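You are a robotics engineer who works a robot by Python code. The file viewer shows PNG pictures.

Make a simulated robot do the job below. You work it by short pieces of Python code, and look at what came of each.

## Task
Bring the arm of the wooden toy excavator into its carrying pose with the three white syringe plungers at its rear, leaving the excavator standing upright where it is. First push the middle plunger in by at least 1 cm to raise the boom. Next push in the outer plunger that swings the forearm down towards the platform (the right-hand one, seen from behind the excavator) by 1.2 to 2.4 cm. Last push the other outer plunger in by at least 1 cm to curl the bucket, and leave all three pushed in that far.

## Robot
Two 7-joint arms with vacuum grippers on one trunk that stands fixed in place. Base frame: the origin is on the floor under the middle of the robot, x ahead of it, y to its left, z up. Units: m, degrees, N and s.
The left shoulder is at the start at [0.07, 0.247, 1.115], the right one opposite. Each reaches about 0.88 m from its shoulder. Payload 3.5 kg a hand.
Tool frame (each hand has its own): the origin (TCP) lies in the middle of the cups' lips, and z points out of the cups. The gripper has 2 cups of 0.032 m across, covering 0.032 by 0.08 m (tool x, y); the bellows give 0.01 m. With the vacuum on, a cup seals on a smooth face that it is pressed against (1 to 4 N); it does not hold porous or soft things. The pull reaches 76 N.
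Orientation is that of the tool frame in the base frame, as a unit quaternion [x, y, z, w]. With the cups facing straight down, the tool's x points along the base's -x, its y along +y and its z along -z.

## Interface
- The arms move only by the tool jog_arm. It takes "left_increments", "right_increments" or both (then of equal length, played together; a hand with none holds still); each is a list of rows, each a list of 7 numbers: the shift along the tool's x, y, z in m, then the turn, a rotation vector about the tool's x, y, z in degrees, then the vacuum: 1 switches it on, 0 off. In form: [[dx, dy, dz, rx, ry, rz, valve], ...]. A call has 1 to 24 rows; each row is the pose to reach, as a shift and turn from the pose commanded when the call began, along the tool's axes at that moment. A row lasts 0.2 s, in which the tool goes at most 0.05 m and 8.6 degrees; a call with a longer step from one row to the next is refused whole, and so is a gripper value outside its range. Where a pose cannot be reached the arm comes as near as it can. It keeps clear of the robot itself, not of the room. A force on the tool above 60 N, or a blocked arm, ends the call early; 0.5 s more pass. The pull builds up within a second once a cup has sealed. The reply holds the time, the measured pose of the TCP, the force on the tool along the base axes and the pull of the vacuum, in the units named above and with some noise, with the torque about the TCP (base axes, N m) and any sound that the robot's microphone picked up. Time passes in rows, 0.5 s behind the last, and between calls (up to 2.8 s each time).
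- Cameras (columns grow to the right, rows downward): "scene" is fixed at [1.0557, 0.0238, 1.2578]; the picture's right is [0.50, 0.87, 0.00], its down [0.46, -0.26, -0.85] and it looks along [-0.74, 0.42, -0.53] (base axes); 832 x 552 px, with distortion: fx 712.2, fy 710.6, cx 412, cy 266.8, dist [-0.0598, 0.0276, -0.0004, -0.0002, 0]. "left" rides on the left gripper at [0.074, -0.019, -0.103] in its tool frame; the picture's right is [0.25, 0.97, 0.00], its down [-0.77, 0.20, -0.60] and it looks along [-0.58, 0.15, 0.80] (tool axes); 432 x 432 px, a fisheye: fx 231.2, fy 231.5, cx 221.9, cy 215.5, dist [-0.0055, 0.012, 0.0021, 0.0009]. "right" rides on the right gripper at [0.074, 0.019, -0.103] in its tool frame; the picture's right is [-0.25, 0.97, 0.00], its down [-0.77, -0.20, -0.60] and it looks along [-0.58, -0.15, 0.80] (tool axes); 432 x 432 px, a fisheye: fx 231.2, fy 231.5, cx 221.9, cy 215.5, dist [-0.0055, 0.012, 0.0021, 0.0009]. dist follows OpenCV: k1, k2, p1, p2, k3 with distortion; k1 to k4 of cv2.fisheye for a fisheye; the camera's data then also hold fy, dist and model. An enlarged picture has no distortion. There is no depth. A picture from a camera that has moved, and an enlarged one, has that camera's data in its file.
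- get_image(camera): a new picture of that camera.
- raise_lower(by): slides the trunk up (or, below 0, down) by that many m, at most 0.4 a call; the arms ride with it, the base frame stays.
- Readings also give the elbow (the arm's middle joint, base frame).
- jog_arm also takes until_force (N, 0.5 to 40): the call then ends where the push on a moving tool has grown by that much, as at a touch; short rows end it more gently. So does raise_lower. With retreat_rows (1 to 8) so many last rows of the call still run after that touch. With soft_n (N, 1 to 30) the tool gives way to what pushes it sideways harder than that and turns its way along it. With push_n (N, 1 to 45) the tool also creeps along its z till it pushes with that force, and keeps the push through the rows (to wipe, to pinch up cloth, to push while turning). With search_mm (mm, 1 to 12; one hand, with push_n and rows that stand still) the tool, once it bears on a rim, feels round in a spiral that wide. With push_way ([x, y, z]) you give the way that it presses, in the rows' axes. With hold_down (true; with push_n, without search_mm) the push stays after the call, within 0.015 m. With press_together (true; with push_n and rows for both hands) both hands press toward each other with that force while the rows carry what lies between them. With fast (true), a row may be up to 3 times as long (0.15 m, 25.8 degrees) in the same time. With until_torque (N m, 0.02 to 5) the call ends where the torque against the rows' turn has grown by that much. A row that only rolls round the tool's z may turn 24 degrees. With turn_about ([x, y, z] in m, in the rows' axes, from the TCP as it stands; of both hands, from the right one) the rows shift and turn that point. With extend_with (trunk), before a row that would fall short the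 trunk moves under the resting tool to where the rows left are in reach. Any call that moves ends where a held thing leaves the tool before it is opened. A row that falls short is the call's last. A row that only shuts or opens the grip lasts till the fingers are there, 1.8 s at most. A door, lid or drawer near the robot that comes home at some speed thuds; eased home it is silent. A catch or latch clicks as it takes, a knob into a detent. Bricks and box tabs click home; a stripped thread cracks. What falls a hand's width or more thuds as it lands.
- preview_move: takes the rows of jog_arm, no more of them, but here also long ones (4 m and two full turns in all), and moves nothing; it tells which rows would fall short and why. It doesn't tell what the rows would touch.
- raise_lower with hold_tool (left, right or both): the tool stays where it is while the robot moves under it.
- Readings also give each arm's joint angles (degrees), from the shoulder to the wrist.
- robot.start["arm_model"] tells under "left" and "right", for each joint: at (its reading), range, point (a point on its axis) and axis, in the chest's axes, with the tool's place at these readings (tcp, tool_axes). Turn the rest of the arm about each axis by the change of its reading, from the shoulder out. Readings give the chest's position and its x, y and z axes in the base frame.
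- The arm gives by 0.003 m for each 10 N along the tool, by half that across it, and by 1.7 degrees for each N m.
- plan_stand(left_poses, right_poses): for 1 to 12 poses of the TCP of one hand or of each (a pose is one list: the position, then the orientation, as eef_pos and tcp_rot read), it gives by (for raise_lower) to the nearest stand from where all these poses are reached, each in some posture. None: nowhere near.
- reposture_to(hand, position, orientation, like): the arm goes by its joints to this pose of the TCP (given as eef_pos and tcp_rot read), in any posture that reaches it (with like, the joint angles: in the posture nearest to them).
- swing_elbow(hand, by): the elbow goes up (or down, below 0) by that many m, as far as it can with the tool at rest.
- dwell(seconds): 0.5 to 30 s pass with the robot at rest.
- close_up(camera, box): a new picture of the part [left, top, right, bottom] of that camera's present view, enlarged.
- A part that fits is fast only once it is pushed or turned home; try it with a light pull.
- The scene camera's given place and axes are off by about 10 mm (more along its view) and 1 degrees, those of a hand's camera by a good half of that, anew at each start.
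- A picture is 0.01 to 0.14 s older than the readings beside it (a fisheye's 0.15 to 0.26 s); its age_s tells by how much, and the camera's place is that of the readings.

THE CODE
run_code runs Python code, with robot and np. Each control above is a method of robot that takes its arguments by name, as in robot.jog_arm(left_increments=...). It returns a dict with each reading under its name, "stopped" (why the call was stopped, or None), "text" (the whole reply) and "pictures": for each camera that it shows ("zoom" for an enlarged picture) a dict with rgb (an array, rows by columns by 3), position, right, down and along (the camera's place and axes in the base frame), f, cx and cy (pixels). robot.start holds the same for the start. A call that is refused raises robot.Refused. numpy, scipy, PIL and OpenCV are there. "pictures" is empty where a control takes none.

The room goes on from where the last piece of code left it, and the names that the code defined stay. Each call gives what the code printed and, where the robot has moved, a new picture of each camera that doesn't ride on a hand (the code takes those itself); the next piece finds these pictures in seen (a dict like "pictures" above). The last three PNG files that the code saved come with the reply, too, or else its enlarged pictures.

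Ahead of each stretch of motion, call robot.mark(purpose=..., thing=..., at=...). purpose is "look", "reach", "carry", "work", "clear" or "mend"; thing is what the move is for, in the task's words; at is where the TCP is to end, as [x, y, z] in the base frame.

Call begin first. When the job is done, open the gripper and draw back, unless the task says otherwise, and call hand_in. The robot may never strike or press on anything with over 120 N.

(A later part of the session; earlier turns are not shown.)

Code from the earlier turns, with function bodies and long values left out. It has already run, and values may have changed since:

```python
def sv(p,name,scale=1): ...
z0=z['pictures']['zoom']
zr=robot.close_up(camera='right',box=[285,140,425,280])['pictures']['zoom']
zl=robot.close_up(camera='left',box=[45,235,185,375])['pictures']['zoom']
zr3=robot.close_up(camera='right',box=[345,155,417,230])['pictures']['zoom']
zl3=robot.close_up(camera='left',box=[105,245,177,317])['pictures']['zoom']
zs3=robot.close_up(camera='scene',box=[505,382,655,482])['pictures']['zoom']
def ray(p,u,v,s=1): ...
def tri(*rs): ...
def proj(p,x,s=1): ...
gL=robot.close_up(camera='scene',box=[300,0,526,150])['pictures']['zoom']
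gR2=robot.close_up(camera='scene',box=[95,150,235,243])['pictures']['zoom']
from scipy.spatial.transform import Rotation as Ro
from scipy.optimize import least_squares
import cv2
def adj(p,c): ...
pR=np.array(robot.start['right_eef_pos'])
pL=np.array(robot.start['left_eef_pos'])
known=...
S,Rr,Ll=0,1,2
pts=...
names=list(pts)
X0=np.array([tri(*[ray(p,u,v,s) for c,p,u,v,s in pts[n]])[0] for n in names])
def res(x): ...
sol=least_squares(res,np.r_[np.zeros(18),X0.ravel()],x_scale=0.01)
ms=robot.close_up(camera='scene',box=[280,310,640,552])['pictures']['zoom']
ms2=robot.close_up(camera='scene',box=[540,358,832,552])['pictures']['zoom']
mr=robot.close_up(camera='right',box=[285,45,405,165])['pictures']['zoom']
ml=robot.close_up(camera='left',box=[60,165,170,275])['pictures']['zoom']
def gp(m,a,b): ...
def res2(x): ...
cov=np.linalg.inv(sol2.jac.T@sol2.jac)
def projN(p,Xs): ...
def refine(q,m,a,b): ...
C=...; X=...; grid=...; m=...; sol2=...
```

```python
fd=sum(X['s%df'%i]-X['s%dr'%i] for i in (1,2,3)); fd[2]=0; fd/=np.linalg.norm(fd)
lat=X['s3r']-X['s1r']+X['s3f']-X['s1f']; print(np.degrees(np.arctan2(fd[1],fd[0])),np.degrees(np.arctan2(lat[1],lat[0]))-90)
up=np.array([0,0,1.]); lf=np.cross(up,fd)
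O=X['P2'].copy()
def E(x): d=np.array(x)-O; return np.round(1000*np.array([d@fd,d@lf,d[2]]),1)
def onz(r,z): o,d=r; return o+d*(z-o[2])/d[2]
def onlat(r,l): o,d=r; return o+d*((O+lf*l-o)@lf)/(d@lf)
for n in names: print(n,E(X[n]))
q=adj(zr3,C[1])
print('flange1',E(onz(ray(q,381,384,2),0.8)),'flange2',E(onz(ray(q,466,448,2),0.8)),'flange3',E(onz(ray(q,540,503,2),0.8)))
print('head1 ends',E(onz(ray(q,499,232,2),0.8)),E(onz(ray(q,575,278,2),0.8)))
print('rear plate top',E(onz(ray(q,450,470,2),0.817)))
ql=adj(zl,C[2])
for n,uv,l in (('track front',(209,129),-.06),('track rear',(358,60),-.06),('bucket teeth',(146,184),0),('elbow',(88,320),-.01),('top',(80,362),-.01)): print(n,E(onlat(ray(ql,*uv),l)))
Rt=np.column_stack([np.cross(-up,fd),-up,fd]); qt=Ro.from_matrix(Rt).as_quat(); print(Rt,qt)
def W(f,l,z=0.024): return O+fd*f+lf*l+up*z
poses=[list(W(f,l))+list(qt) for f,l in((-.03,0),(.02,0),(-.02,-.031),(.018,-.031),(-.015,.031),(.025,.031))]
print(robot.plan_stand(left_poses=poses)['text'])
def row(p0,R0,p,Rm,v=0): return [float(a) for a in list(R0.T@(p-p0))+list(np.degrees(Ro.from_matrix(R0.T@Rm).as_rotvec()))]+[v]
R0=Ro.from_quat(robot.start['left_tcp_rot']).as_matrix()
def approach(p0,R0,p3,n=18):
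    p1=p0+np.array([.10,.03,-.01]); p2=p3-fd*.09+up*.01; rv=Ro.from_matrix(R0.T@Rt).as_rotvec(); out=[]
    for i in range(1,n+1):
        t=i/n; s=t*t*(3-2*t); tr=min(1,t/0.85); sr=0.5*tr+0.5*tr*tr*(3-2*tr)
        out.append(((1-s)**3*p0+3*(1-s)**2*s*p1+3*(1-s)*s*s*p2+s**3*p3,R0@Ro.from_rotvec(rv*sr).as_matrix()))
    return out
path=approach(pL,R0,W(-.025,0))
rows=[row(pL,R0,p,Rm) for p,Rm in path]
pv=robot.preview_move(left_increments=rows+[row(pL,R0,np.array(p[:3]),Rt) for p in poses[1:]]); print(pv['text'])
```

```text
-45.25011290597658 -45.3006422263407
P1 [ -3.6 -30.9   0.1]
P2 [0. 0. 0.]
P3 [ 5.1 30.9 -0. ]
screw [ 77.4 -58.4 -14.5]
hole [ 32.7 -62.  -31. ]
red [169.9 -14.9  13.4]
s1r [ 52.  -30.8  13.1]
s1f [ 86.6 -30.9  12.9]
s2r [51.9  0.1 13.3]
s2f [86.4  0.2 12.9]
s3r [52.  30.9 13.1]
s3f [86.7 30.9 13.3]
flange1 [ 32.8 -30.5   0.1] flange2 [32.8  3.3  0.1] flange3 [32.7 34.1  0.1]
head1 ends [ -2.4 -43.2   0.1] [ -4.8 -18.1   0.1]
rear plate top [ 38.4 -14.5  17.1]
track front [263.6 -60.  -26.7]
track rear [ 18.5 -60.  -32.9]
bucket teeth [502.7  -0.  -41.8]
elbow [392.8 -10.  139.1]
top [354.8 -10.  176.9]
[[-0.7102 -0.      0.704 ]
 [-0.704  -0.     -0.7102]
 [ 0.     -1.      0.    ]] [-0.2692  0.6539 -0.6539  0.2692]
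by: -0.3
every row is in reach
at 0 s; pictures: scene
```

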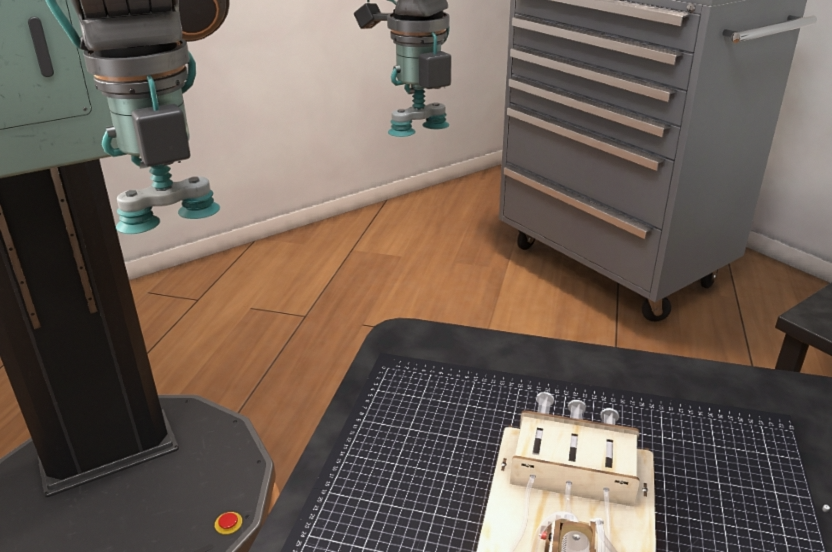

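```python
AM=robot.start['arm_model']['left']
def fk(qd,chest=np.array(robot.start['chest position'])):
    Rm=np.eye(3);t=np.zeros(3);P=[]
    for i in range(7):
        a=np.array(AM['axis'][i]);a/=np.linalg.norm(a);p=np.array(AM['point'][i])
        P.append(Rm@p+t+chest)
        Ri=Ro.from_rotvec(a*np.radians(qd[i]-AM['at'][i])).as_matrix()
        t=Rm@(p-Ri@p)+t;Rm=Rm@Ri
    return Rm@np.array(AM['tcp'])+t+chest,Rm@np.array(AM['tool_axes']).T,np.array(P)
lo,hi=np.array(AM['range']).T
def ik(p,Rm,q0,dz=0):
    def f(q):
        a,b,_=fk(q); return np.r_[(a+[0,0,dz]-p)*1000,np.degrees(Ro.from_matrix(b@Rm.T).as_rotvec())*3,(q-q0)*0.01]
    s=least_squares(f,np.clip(q0,lo+.01,hi-.01),bounds=(lo,hi)); return s.x,np.linalg.norm(s.fun[:6])
for dz in (0,-0.1,-0.15):
    qq=np.array(AM['at']); print('dz',dz)
    for i,(p,Rm) in enumerate(approach(pL+[0,0,dz],R0,W(-.025,0))+[(np.array(p[:3]),Rt) for p in poses[1:]]):
        qq,e=ik(p,Rm,qq,dz)
        if i%4==1 or i>16: print(i,np.round(qq),round(e,2),fk(qq)[2][3]+[0,0,dz],fk(qq)[2][5]+[0,0,dz])
for p in poses: print(robot.plan_stand(left_poses=[p])['text'])
```

```text
dz 0
1 [160.  11. -41. 128. -16. -32. -31.] 0.0 [0.2116 0.3352 1.4319] [0.3497 0.4682 1.1596]
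5 [158.  36. -37. 111. -25. -38. -20.] 0.0 [0.1972 0.4737 1.3616] [0.3861 0.5537 1.1036]
9 [125.  64.   1.  83. -36. -41.  -5.] 0.0 [0.2135 0.5693 1.1791] [0.4556 0.6094 0.9683]
13 [ 66.  55.  57.  48. -63. -39.  21.] 0.0 [0.2685 0.526  1.0085] [0.5149 0.5921 0.8477]
17 [ 58.  48.  70.  37. -63. -41.  25.] 0.0 [0.2846 0.4937 0.9678] [0.5385 0.5684 0.8238]
18 [ 59.  43.  71.  33. -59. -41.  23.] 0.0 [0.3061 0.4683 0.9607] [0.5701 0.5364 0.8238]
19 [ 64.  54.  61.  55. -59. -33.  15.] 0.0 [0.272  0.5199 0.9998] [0.5199 0.543  0.8238]
20 [ 65.  50.  62.  52. -57. -32.  15.] 0.0 [0.2913 0.5019 0.9942] [0.5467 0.516  0.8238]
21 [ 53.  43.  95.  28. -42. -59.  11.] 0.01 [0.2963 0.4697 0.9485] [0.5675 0.5831 0.8238]
22 [ 55.  38.  96.  23. -37. -60.   7.] 0.0 [0.3191 0.4415 0.9459] [0.5956 0.5547 0.8238]
dz -0.1
1 [160.  11. -41. 128. -16. -32. -31.] 0.0 [0.2113 0.335  1.332 ] [0.3497 0.4682 1.06  ]
5 [160.  35. -37. 111. -25. -39. -19.] 0.0 [0.1888 0.4687 1.2703] [0.3861 0.5537 1.0203]
9 [141.  63.  -8.  87. -32. -43.  -3.] 0.0 [0.1925 0.5678 1.1183] [0.4556 0.6094 0.9306]
13 [ 93.  62.  37.  66. -56. -35.  19.] 0.0 [0.252  0.5556 0.9999] [0.5149 0.5921 0.8434]
17 [ 85.  58.  44.  61. -59. -31.  23.] 0.0 [0.2752 0.5382 0.9745] [0.5384 0.5684 0.8238]
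18 [ 84.  53.  46.  57. -57. -28.  23.] 0.0 [0.3002 0.5179 0.9689] [0.5701 0.5364 0.8238]
19 [ 91.  60.  39.  72. -56. -26.  16.] 0.0 [0.2628 0.5485 0.9936] [0.5199 0.543  0.8238]
20 [ 90.  56.  41.  70. -54. -24.  16.] 0.0 [0.2859 0.532  0.9895] [0.5467 0.516  0.8238]
21 [ 76.  54.  58.  46. -57. -39.  27.] 0.01 [0.2917 0.519  0.9415] [0.5675 0.5831 0.8238]
22 [ 75.  49.  60.  43. -55. -38.  27.] 0.0 [0.313  0.4981 0.935 ] [0.5957 0.5547 0.8238]
dz -0.15
1 [160.  11. -41. 128. -16. -32. -31.] 0.0 [0.2112 0.3349 1.2821] [0.3497 0.4682 1.0101]
5 [161.  35. -38. 111. -25. -40. -19.] 0.0 [0.1845 0.4662 1.2244] [0.3861 0.5537 0.9786]
9 [147.  62. -11.  89. -31. -45.  -1.] 0.0 [0.1829 0.5653 1.0857] [0.4556 0.6094 0.9118]
13 [106.  64.  30.  72. -51. -35.  19.] 0.0 [0.2384 0.563  0.9839] [0.5149 0.5921 0.8412]
17 [ 97.  60.  37.  68. -55. -30.  23.] 0.0 [0.2639 0.5485 0.964 ] [0.5384 0.5684 0.8238]
18 [ 95.  55.  40.  64. -53. -27.  24.] 0.0 [0.2914 0.5288 0.9598] [0.5701 0.5364 0.8238]
19 [103.  63.  33.  78. -51. -26.  16.] 0.0 [0.2497 0.5569 0.9795] [0.5199 0.543  0.8238]
20 [100.  58.  35.  76. -51. -23.  17.] 0.0 [0.2753 0.5406 0.9771] [0.5467 0.516  0.8238]
21 [ 88.  56.  48.  54. -56. -36.  28.] 0.01 [0.285  0.5324 0.9363] [0.5675 0.5831 0.8238]
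22 [ 87.  52.  50.  51. -54. -34.  29.] 0.0 [0.3076 0.5131 0.9309] [0.5957 0.5547 0.8238]
by: -0.3
by: -0.3
by: -0.2
by: -0.2
by: -0.3
by: -0.3
at 0 s; pictures: scene
```

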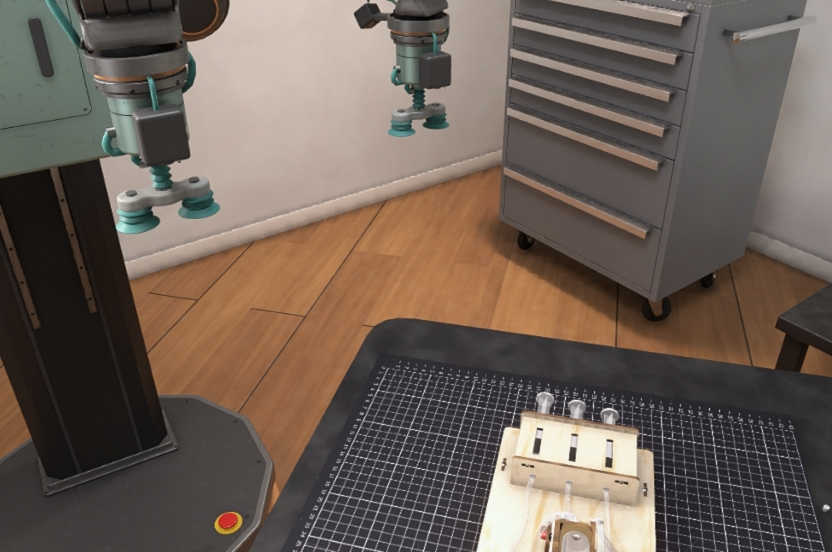

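```python
tgt=W(-.02,0)
rows=[row(pL,R0,p,Rm) for p,Rm in approach(pL,R0,tgt,19)]
robot.mark(purpose='reach',thing='middle plunger',at=[float(a) for a in tgt])
r=robot.jog_arm(left_increments=rows); print(r['text'])
def st(r):
    Rm=Ro.from_quat(r['left_tcp_rot']).as_matrix(); F=np.array(r['left_ft_force'])
    print('cup',E(np.array(r['left_eef_pos'])+Rm[:,1]*0.024),'rot err',np.degrees(Ro.from_matrix(Rt.T@Rm).as_rotvec()),'F',np.round([F@fd,F@lf,F[2]],2),r['stopped'])
st(r)
def look():
    a=robot.close_up(camera='scene',box=[485,350,685,482])['pictures']['zoom']; sv(a,'a.png',1.5)
    b=robot.close_up(camera='right',box=[345,150,425,230])['pictures']['zoom']; sv(b,'b.png',2)
    c=robot.close_up(camera='left',box=[110,20,330,240])['pictures']['zoom']; sv(c,'c.png',2)
    return a,b,c
a1,b1,c1=look()
```

```text
clock: 4.1
left_eef_pos: [0.6755, 0.4283, 0.8249]
left_tcp_rot: [-0.269, 0.654, -0.653, 0.271]
left_ft_force: [0.2, 0.1, -0.2]
left_ft_torque: [0.01, 0.01, 0.03]
left_pull: 0.1
left_joint angles: [59.3, 48.4, 68.4, 39.2, -61.8, -40.2, 23.3]
left_elbow: [0.2838, 0.4954, 0.9783]
right_eef_pos: [0.5316, 0.1051, 1.0172]
right_tcp_rot: [0.001, 1.0, 0.0, 0.0]
right_ft_force: [0.3, 0.2, 0.3]
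right_ft_torque: [-0.06, 0.01, 0.01]
right_pull: 0.0
right_joint angles: [126.1, -18.7, 59.8, 62.3, 68.0, -49.3, -8.6]
right_elbow: [0.3449, -0.1045, 1.3007]
left joints allow a turn about the tool's z of: [210.0, -220.0]
trunk travel left (down, up): [-0.611, 0.229]
chest position: [-0.0007, 0.001, 1.1145]
chest axes: [[1.0, 0.0001, -0.0002], [-0.0001, 1.0, -0.0003], [0.0002, 0.0003, 1.0]]
cup [-19.   -1.2   1. ] rot err [-0.0132 -0.147   0.1807] F [ 0.07  0.21 -0.2 ] None
at 4 s; pictures: scene, a.png, b.png, c.png
```

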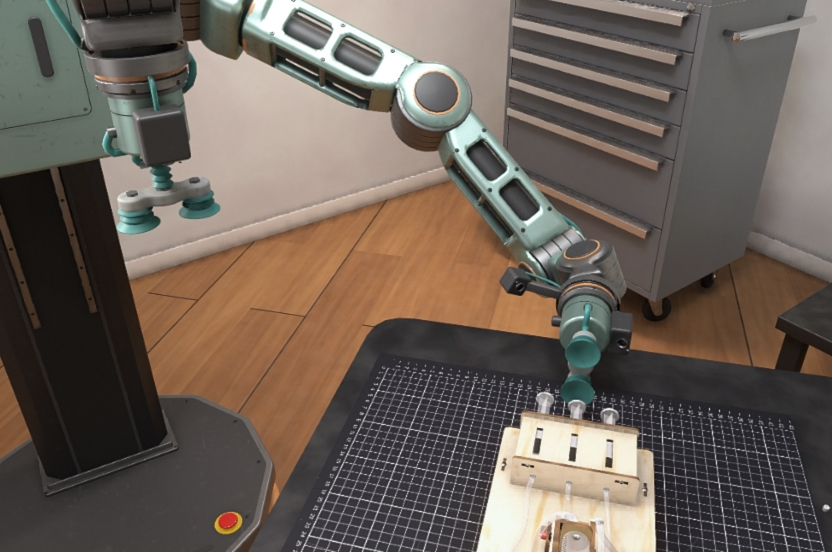

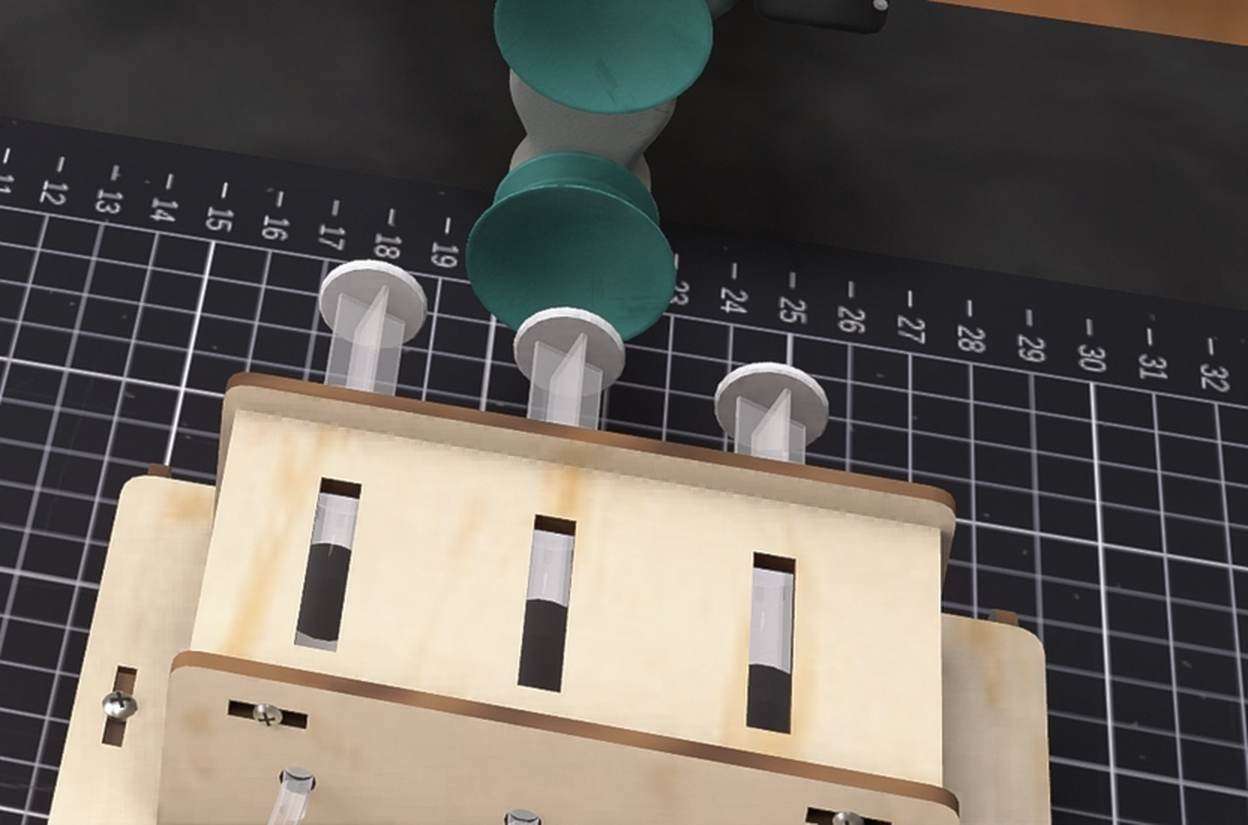

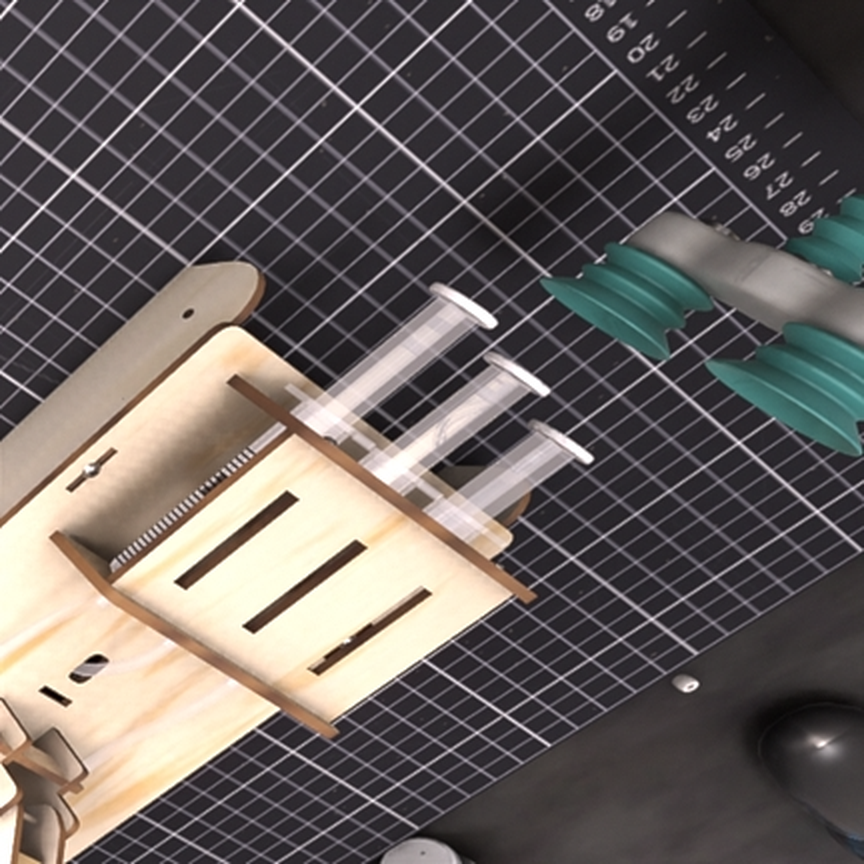

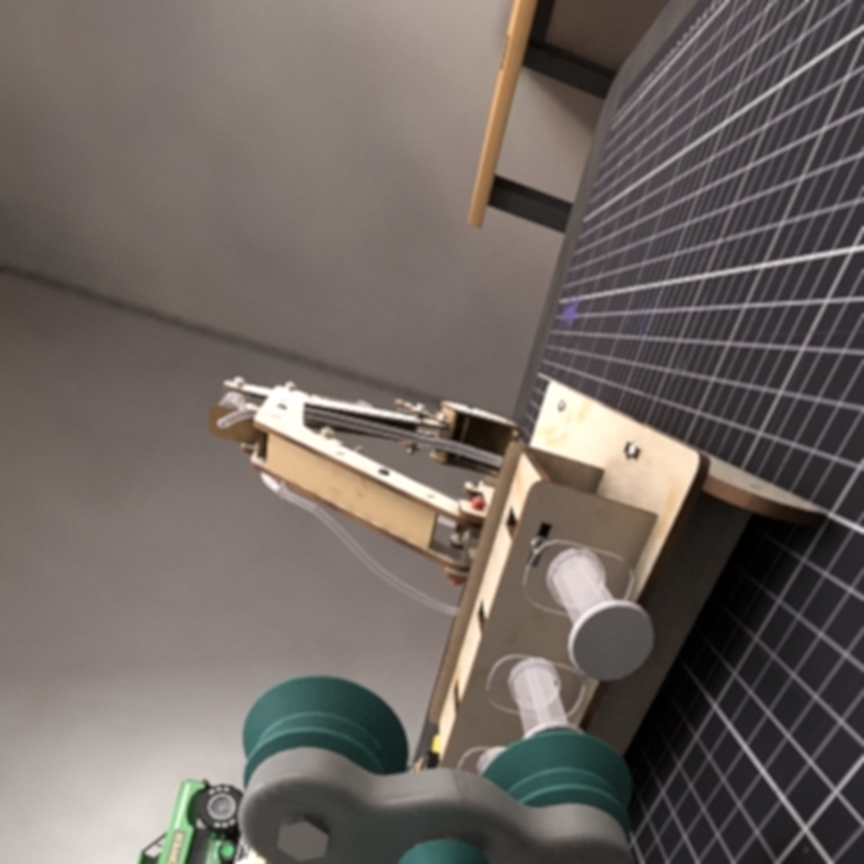

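```python
qa=adj(a1,C[0]); qb=adj(b1,C[1])
for n,ua,ub in(('cup',(571,264),(605,320)),('P1',(373,303),(463,306)),('P2',(569,351),(518,374)),('P3',(772,406),(562,441))):
    x,e=tri(ray(qa,*ua,1.5),ray(qb,*ub,2)); print(n,E(x),e)
arm0=robot.close_up(camera='right',box=[285,200,405,350])['pictures']['zoom']; sv(arm0,'arm0.png',2)
```

```text
cup [-18.6  -0.9   3.3] [np.float64(1.0), np.float64(1.0)]
P1 [ -3.6 -31.1   0.2] [np.float64(0.0), np.float64(0.0)]
P2 [-0.  -0.1  0.3] [np.float64(0.2), np.float64(0.2)]
P3 [ 4.9 30.9  0.2] [np.float64(0.1), np.float64(0.1)]
at 4 s; pictures: arm0.png
```

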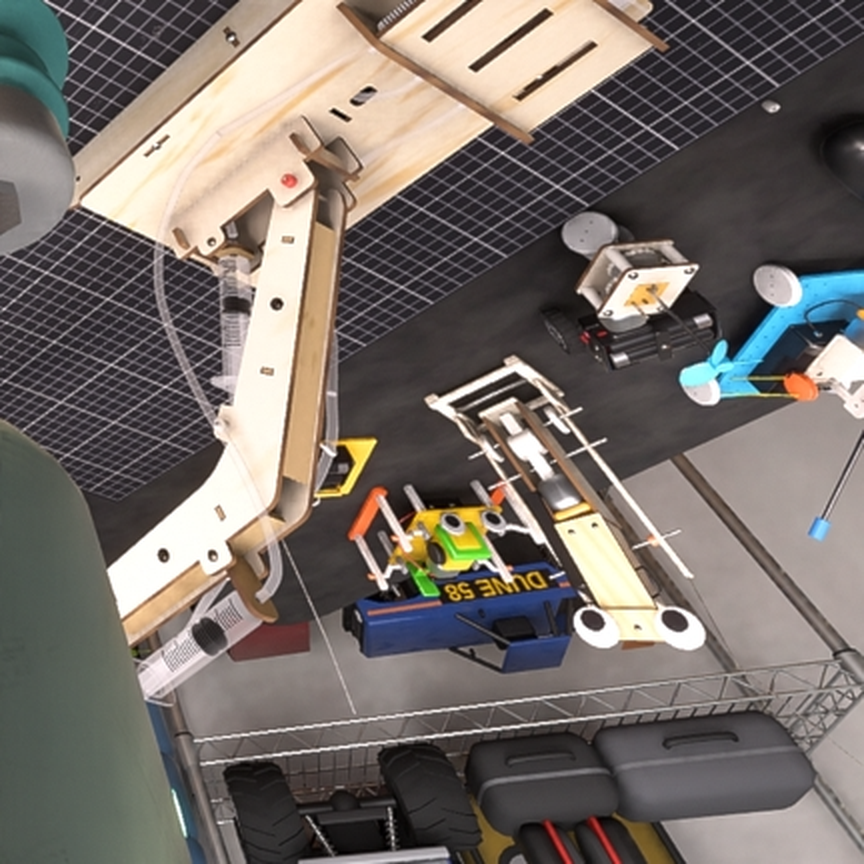

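```python
def push_rows(zs,dx=0,dy=0,k=4): return [[dx*min(1,(i+1)/k),dy*min(1,(i+1)/k),z/1000,0,0,0,0] for i,z in enumerate(zs)]
robot.mark(purpose='work',thing='middle plunger',at=[float(a) for a in W(.007,0,.022)])
r=robot.jog_arm(left_increments=push_rows([3,7,11,14,16.5,18.5,20,21.5,23,24.5,26],-.0008,.003),until_force=8); print(r['text']); st(r)
a2,b2,c2=look()
```

```text
clock: 6.8
left_eef_pos: [0.6951, 0.4127, 0.821]
left_tcp_rot: [-0.268, 0.655, -0.653, 0.271]
left_ft_force: [0.3, 0.6, -0.4]
left_ft_torque: [-0.01, -0.02, 0.03]
left_pull: 0.1
left_joint angles: [58.2, 44.1, 71.7, 34.1, -59.6, -42.0, 23.2]
left_elbow: [0.3015, 0.4728, 0.9601]
right_eef_pos: [0.5316, 0.105, 1.0172]
right_tcp_rot: [0.001, 1.0, 0.0, 0.0]
right_ft_force: [0.3, -0.2, -0.4]
right_ft_torque: [-0.03, 0.0, 0.02]
right_pull: 0.0
right_joint angles: [126.1, -18.7, 59.8, 62.2, 68.0, -49.3, -8.6]
right_elbow: [0.3449, -0.1045, 1.3007]
left joints allow a turn about the tool's z of: [210.0, -230.0]
trunk travel left (down, up): [-0.611, 0.229]
chest position: [-0.0007, 0.001, 1.1145]
chest axes: [[1.0, 0.0, -0.0002], [0.0, 1.0, -0.0003], [0.0002, 0.0003, 1.0]]
cup [ 5.8  1.7 -2.9] rot err [-0.0573 -0.0412  0.2864] F [-0.21  0.64 -0.4 ] None
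at 7 s; pictures: scene, a.png, b.png, c.png
```

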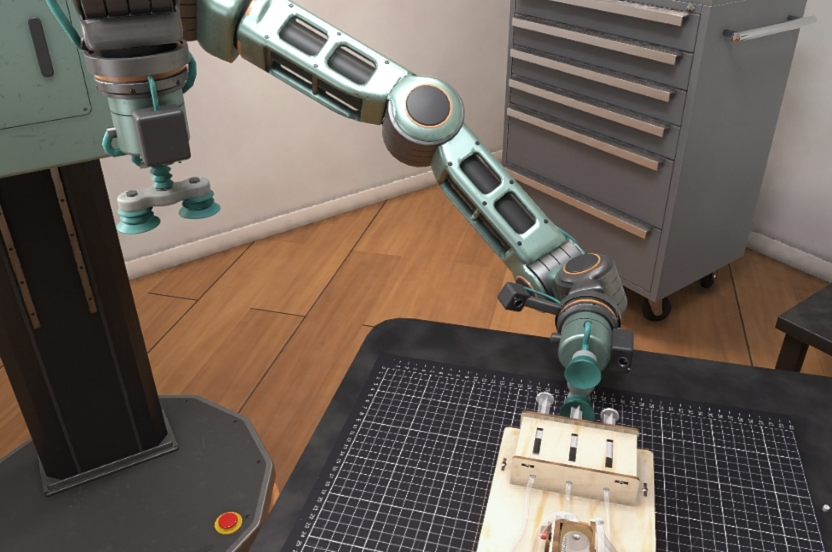

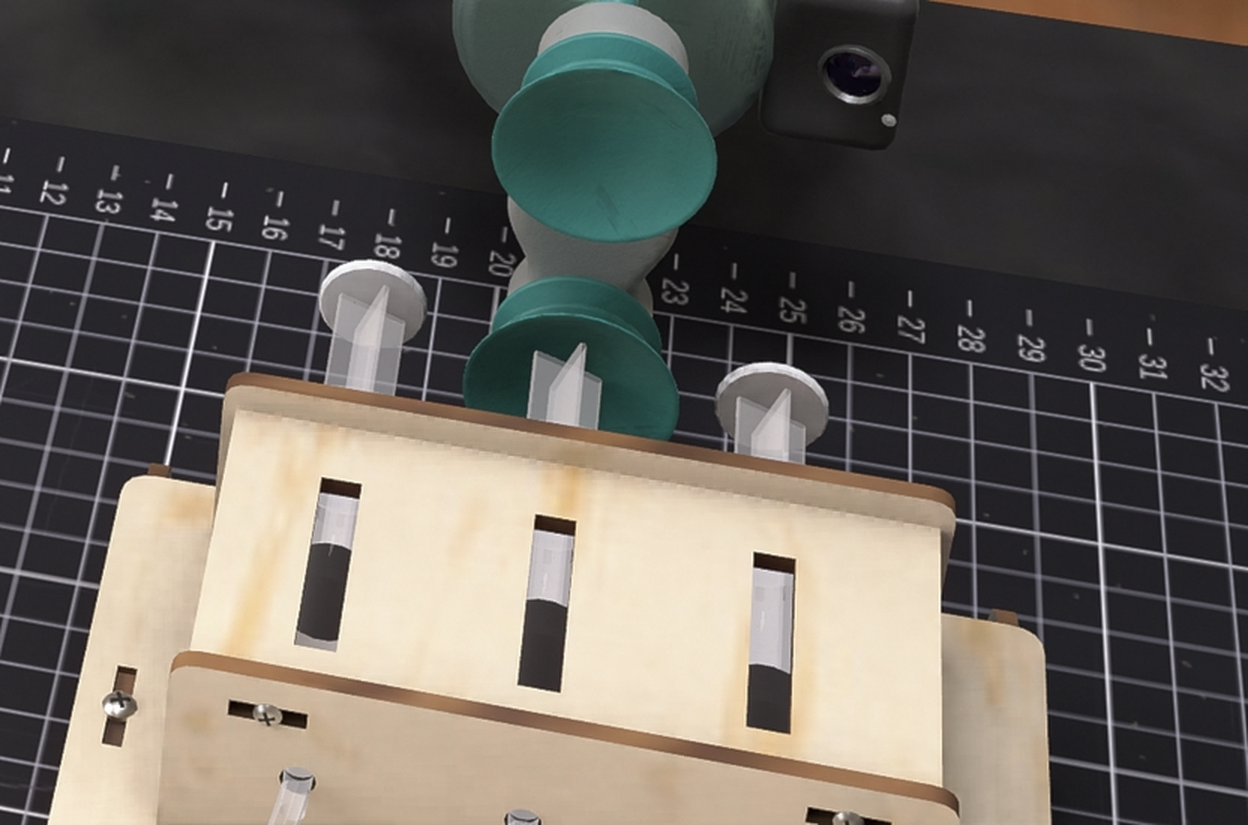

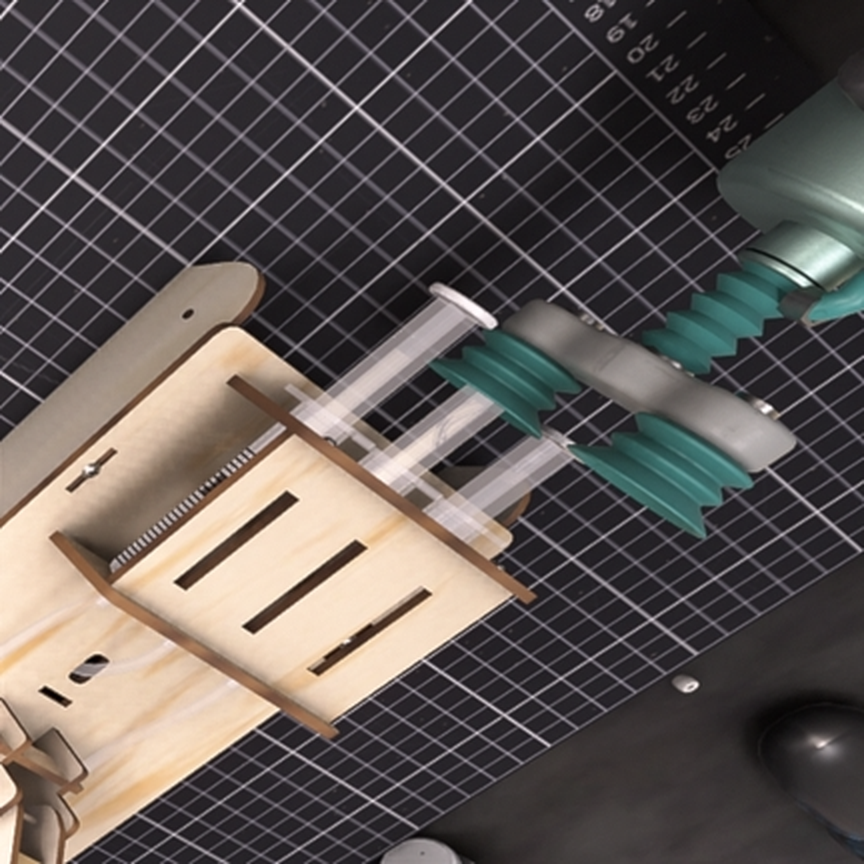

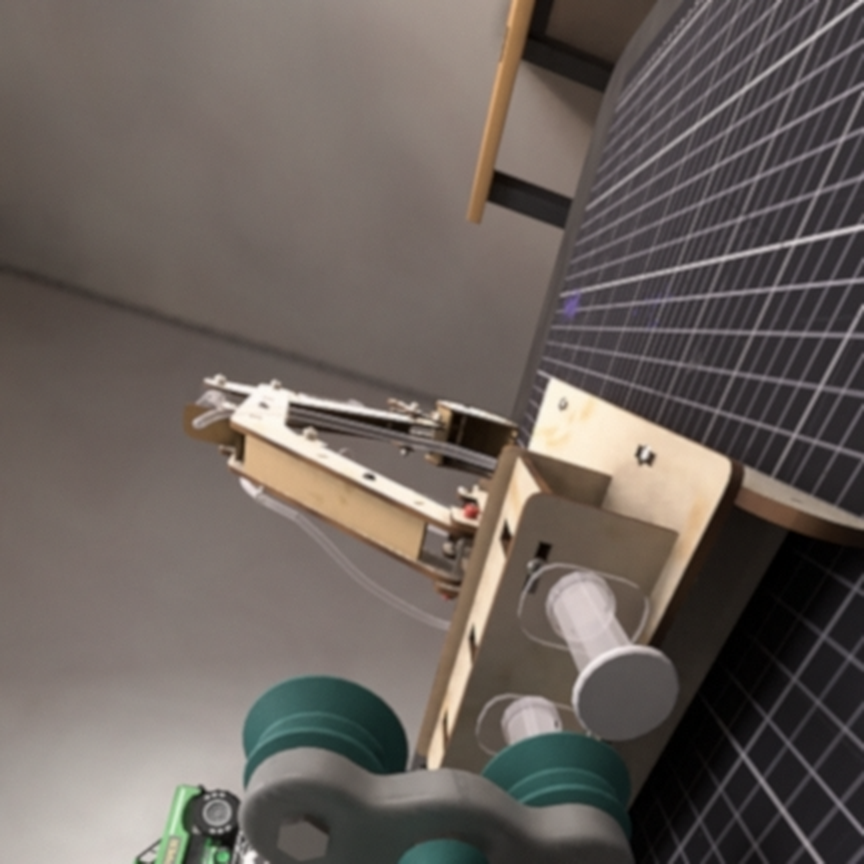

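```python
robot.mark(purpose='work',thing='middle plunger',at=[float(a) for a in W(.015,0.001,.021)])
r=robot.jog_arm(left_increments=push_rows([1.5,3,4.5,6,7.5,9],0.0005,0),until_force=8); st(r); print(r['left_ft_torque'], [l for l in r['text'].split('\n') if 'sound' in l or 'heard' in l])
a3,b3,c3=look()
```

```text
cup [15.   0.7 -2.4] rot err [-0.2689  0.1086  0.1983] F [-1.63  0.35  0.6 ] None
[0.06, 0.03, -0.01] []
at 8 s; pictures: scene, a.png, b.png, c.png
```

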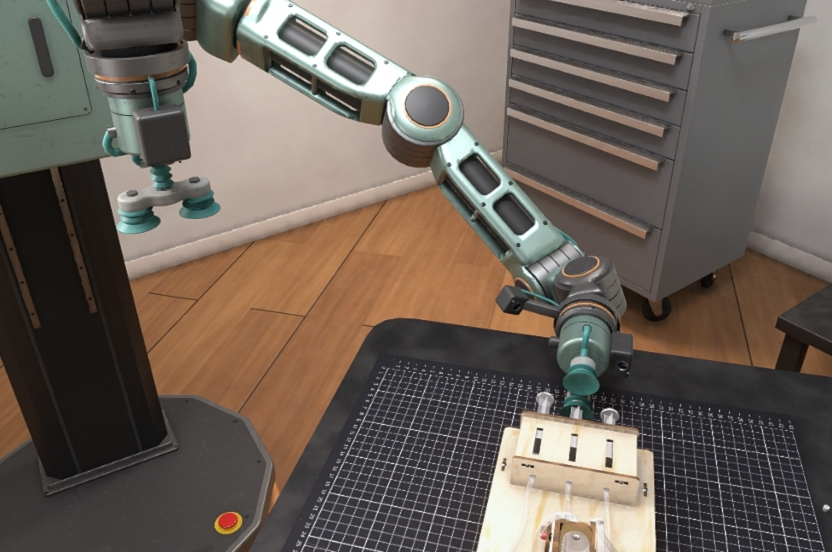

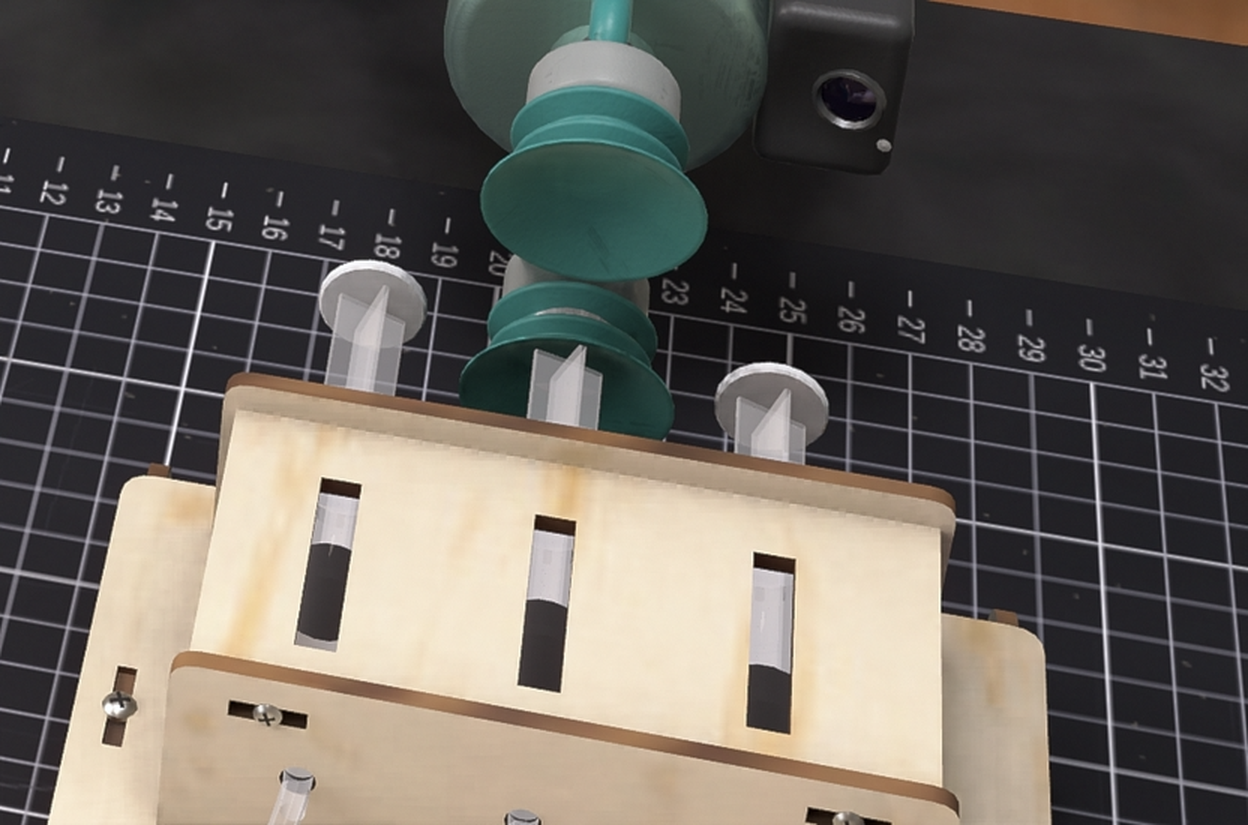

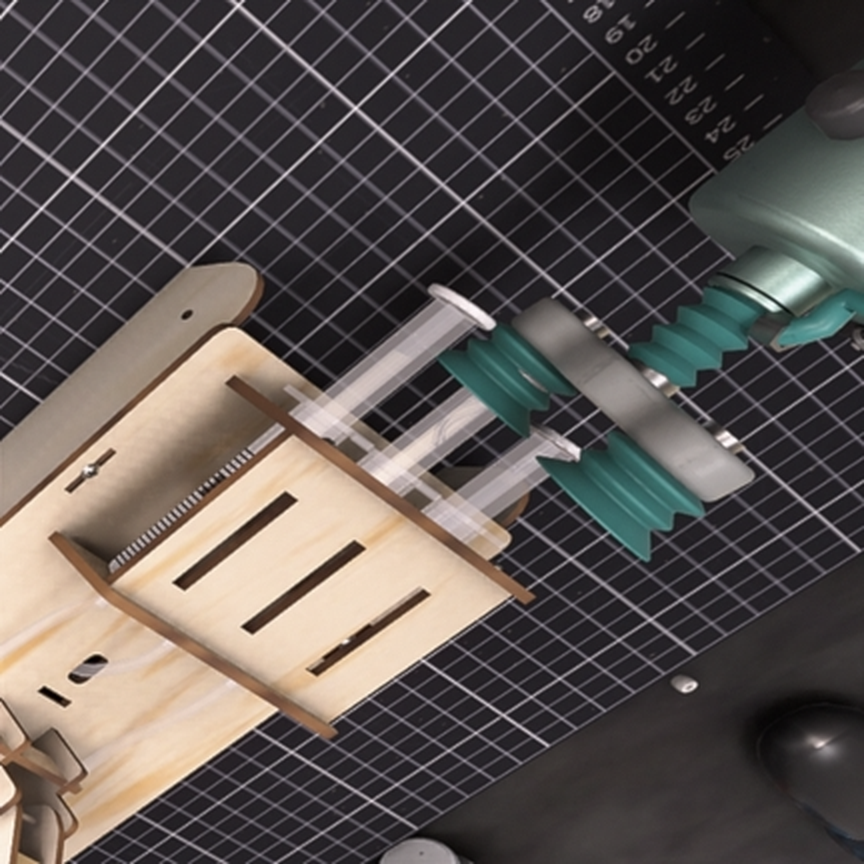

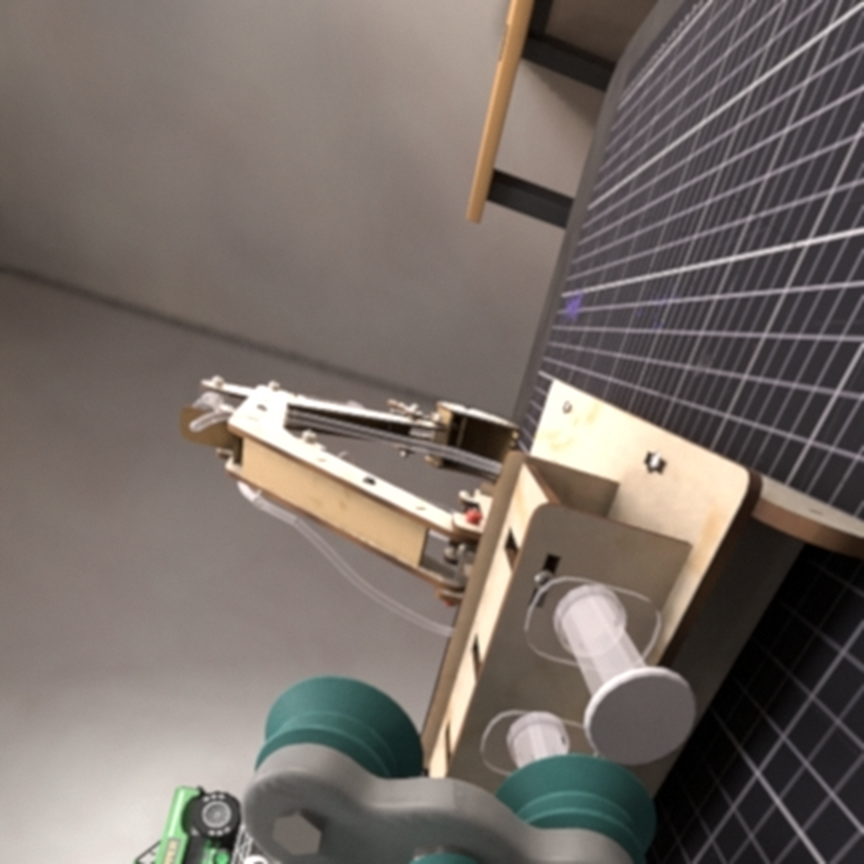

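```python
robot.mark(purpose='work',thing='middle plunger',at=[float(a) for a in W(.023,0.001,.023)])
r=robot.jog_arm(left_increments=push_rows([1,2.4,3.8,5.2,6.6,8],0,-0.0015,6),until_force=8); st(r); print(r['left_ft_torque'], [l for l in r['text'].split('\n') if 'sound' in l or 'heard' in l])
a4,b4,c4=look()
```

```text
cup [22.8  1.4  0.2] rot err [-0.2689  0.1086  0.1983] F [-1.69 -0.57 -0.4 ] None
[0.03, -0.01, -0.04] []
at 10 s; pictures: scene, a.png, b.png, c.png
```

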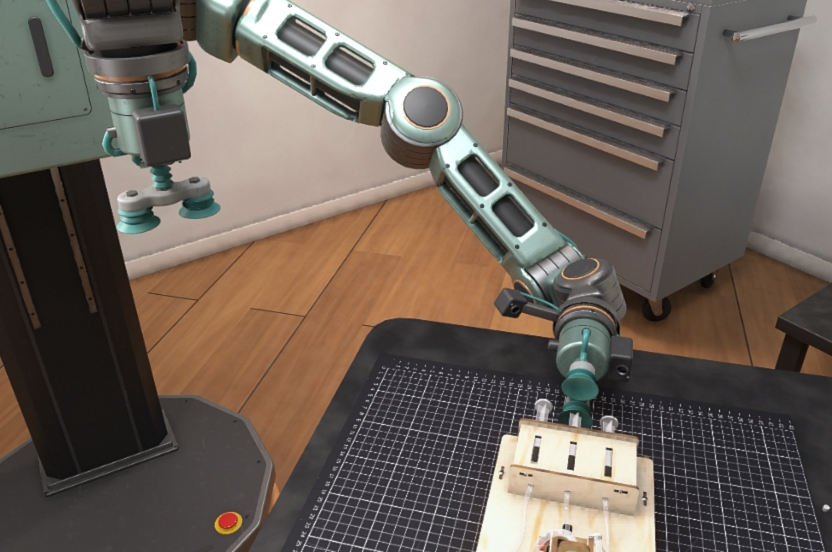

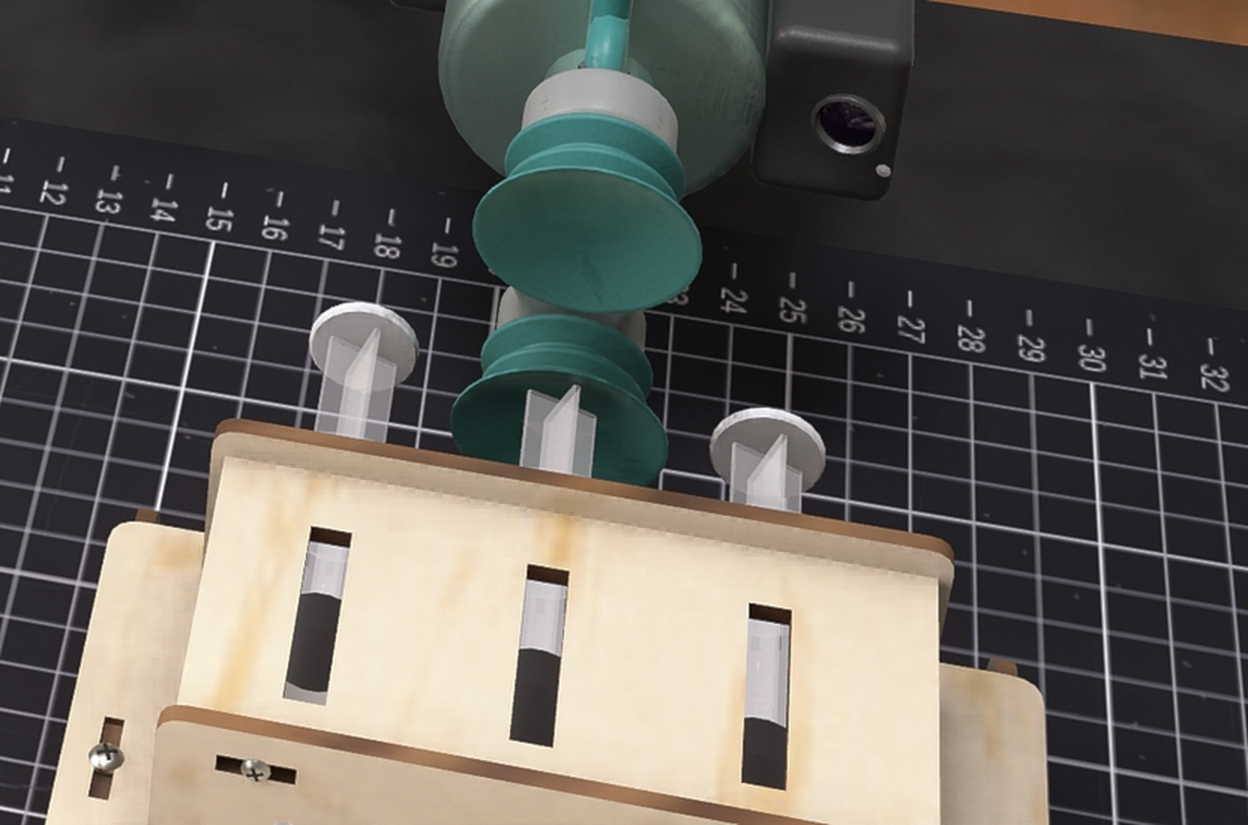

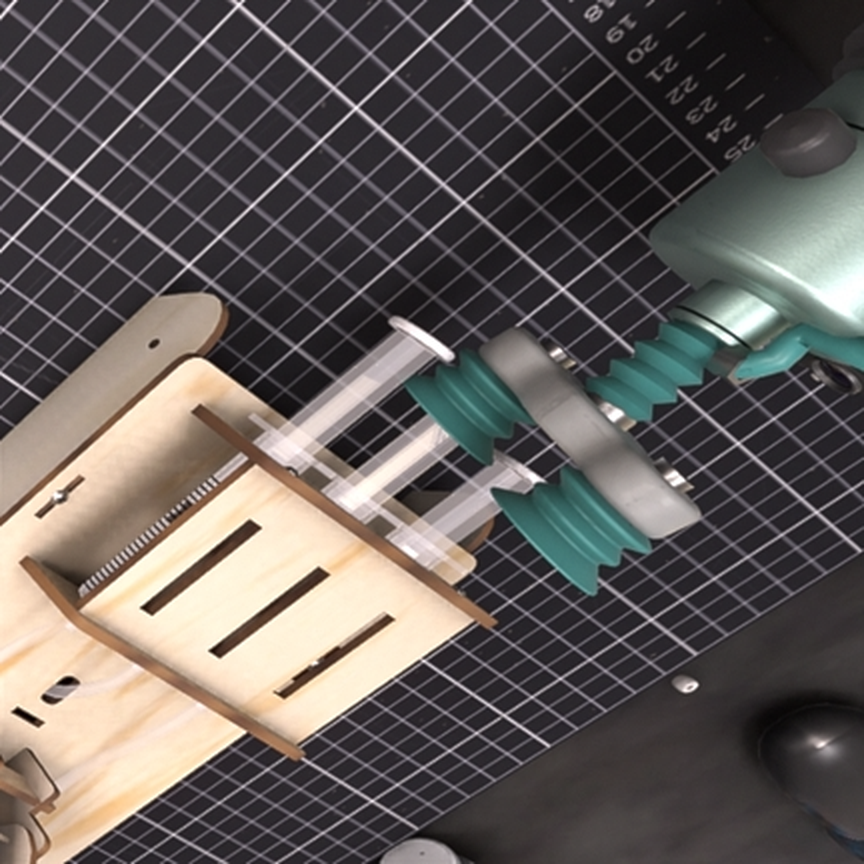

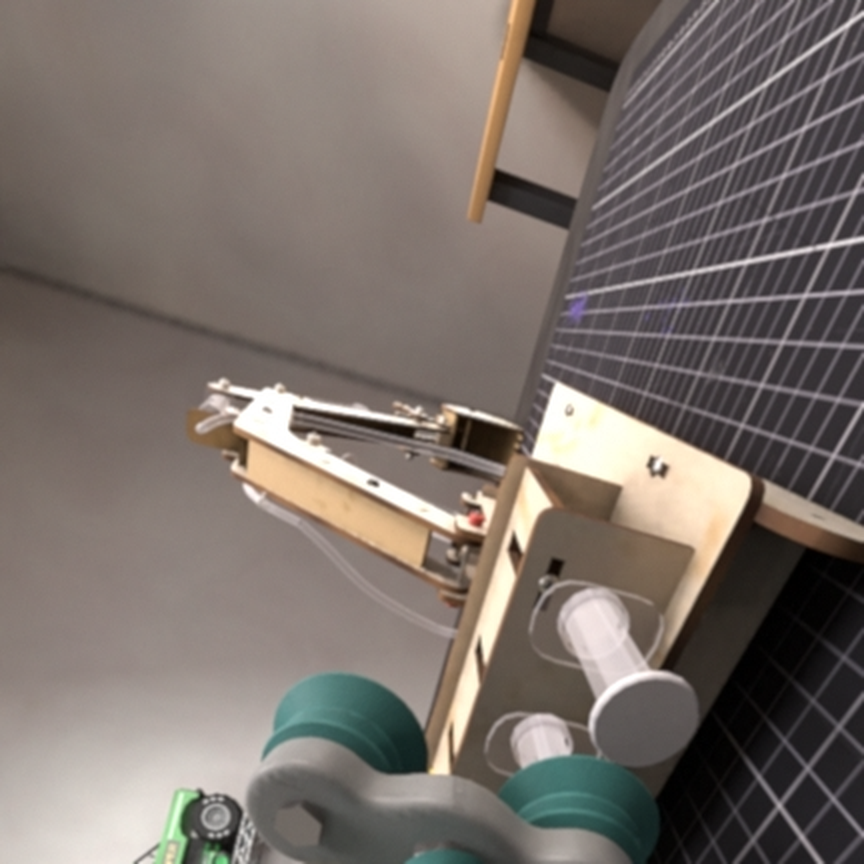

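```python
qa=adj(a4,C[0]); qb=adj(b4,C[1])
for n,ua,ub in(('lowcup',(560,435),(448,422)),('upcup',(587,240),(543,542)),('P1',(364,345),(421,338)),('P3',(768,451),(519,471)),('screw',(105,757),(59,496)),('s1r',(331,530),(256,524)),('s3r',(770,607),(390,616)),('s3f',(763,786),(278,695))):
    x,e=tri(ray(qa,*ua,1.5),ray(qb,*ub,2)); print(n,E(x),e)
sh=np.array([0.0691,-0.246,0])
for f_,l_,z_ in((.15,-.05,0),(.15,-.057,0),(.08,-.06,0),(.08,-.065,-.025)):
  for th in (10,20,30):
    p=O+fd*f_+lf*l_+up*z_; h=p-sh;h[2]=0;d=np.linalg.norm(h);h/=d
    zz=h*np.cos(np.radians(th))-up*np.sin(np.radians(th)); out=[]
    for sgn in (1,-1):
        yy=np.cross(up,h)*sgn; Rm=np.column_stack([np.cross(yy,zz),yy,zz])
        out.append(robot.plan_stand(right_poses=[[float(a) for a in list(p)+list(Ro.from_matrix(Rm).as_quat())]])['text'])
    print(f_,l_,th,round(d,3),out)
```

```text
lowcup [16.8  0.3 -1.2] [np.float64(1.1), np.float64(1.1)]
upcup [27.  -0.3 45.3] [np.float64(0.6), np.float64(0.6)]
P1 [  6.2 -31.1   0.4] [np.float64(0.6), np.float64(0.6)]
P3 [15.3 30.8  0.7] [np.float64(0.5), np.float64(0.5)]
screw [ 87.3 -58.5 -14.3] [np.float64(0.6), np.float64(0.6)]
s1r [ 62.1 -30.9  13.4] [np.float64(0.8), np.float64(0.8)]
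s3r [61.9 30.9 13.5] [np.float64(0.8), np.float64(0.8)]
s3f [96.3 30.9 13.3] [np.float64(0.6), np.float64(0.6)]
0.15 -0.05 10 0.865 ['by: None', 'by: None']
0.15 -0.05 20 0.865 ['by: None', 'by: None']
0.15 -0.05 30 0.865 ['by: None', 'by: None']
0.15 -0.057 10 0.858 ['by: None', 'by: None']
0.15 -0.057 20 0.858 ['by: None', 'by: None']
0.15 -0.057 30 0.858 ['by: None', 'by: None']
0.08 -0.06 10 0.848 ['by: None', 'by: None']
0.08 -0.06 20 0.848 ['by: None', 'by: None']
0.08 -0.06 30 0.848 ['by: None', 'by: None']
0.08 -0.065 10 0.843 ['by: -0.3', 'by: -0.3']
0.08 -0.065 20 0.843 ['by: None', 'by: None']
0.08 -0.065 30 0.843 ['by: None', 'by: None']
at 10 s; pictures: scene
```

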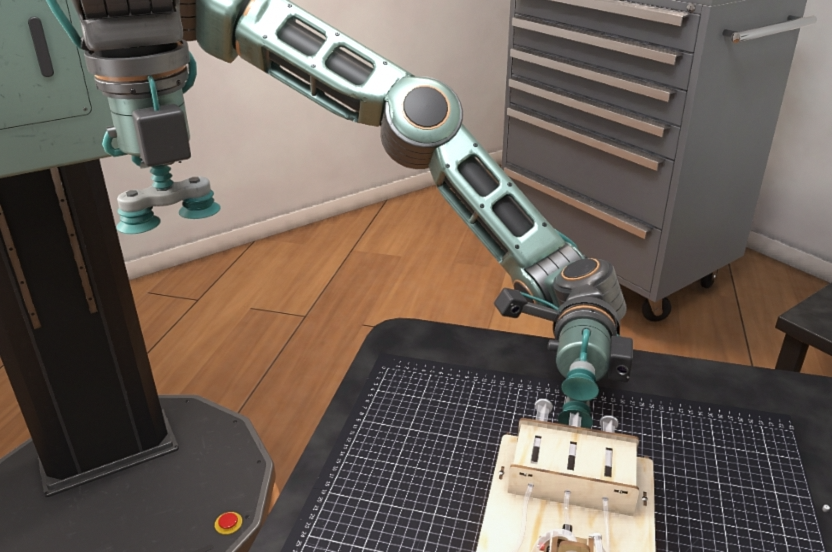

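```python
w1=robot.close_up(camera='scene',box=[420,200,740,412])['pictures']['zoom']; sv(w1,'w1.png',1.5)
w2=robot.close_up(camera='right',box=[310,40,432,215])['pictures']['zoom']; sv(w2,'w2.png',2)
w3=robot.close_up(camera='left',box=[180,150,320,290])['pictures']['zoom']; sv(w3,'w3.png',2)
a_,b_,P=fk(r['left_joint angles']); print([E(p) for p in P[3:]],E(a_))
qm=adj(ms,C[0]); print('table edge',[E(onz(ray(qm,u,v,1.5),0.753)) for u,v in((500,32),(800,75),(1200,133))])
print([np.round(proj(adj(w1,C[0]),p,1.5)) for p in P[3:]])
```

```text
[array([-307. , -235.2,  161.5]), array([-226.9,  -47.2,    4.2]), array([-168.2,   -0.2,   23.9]), array([-113.2,   -0.1,   23.7])] [21.8 -0.1 23.1]
table edge [array([-172.4, -196.6,  -46.9]), array([-172.7,  -83.7,  -46.9]), array([-172.7,   57. ,  -46.9])]
[array([   3., -293.]), array([507., 303.]), array([654., 367.]), array([644., 470.])]
at 10 s; pictures: w1.png, w2.png, w3.png
```

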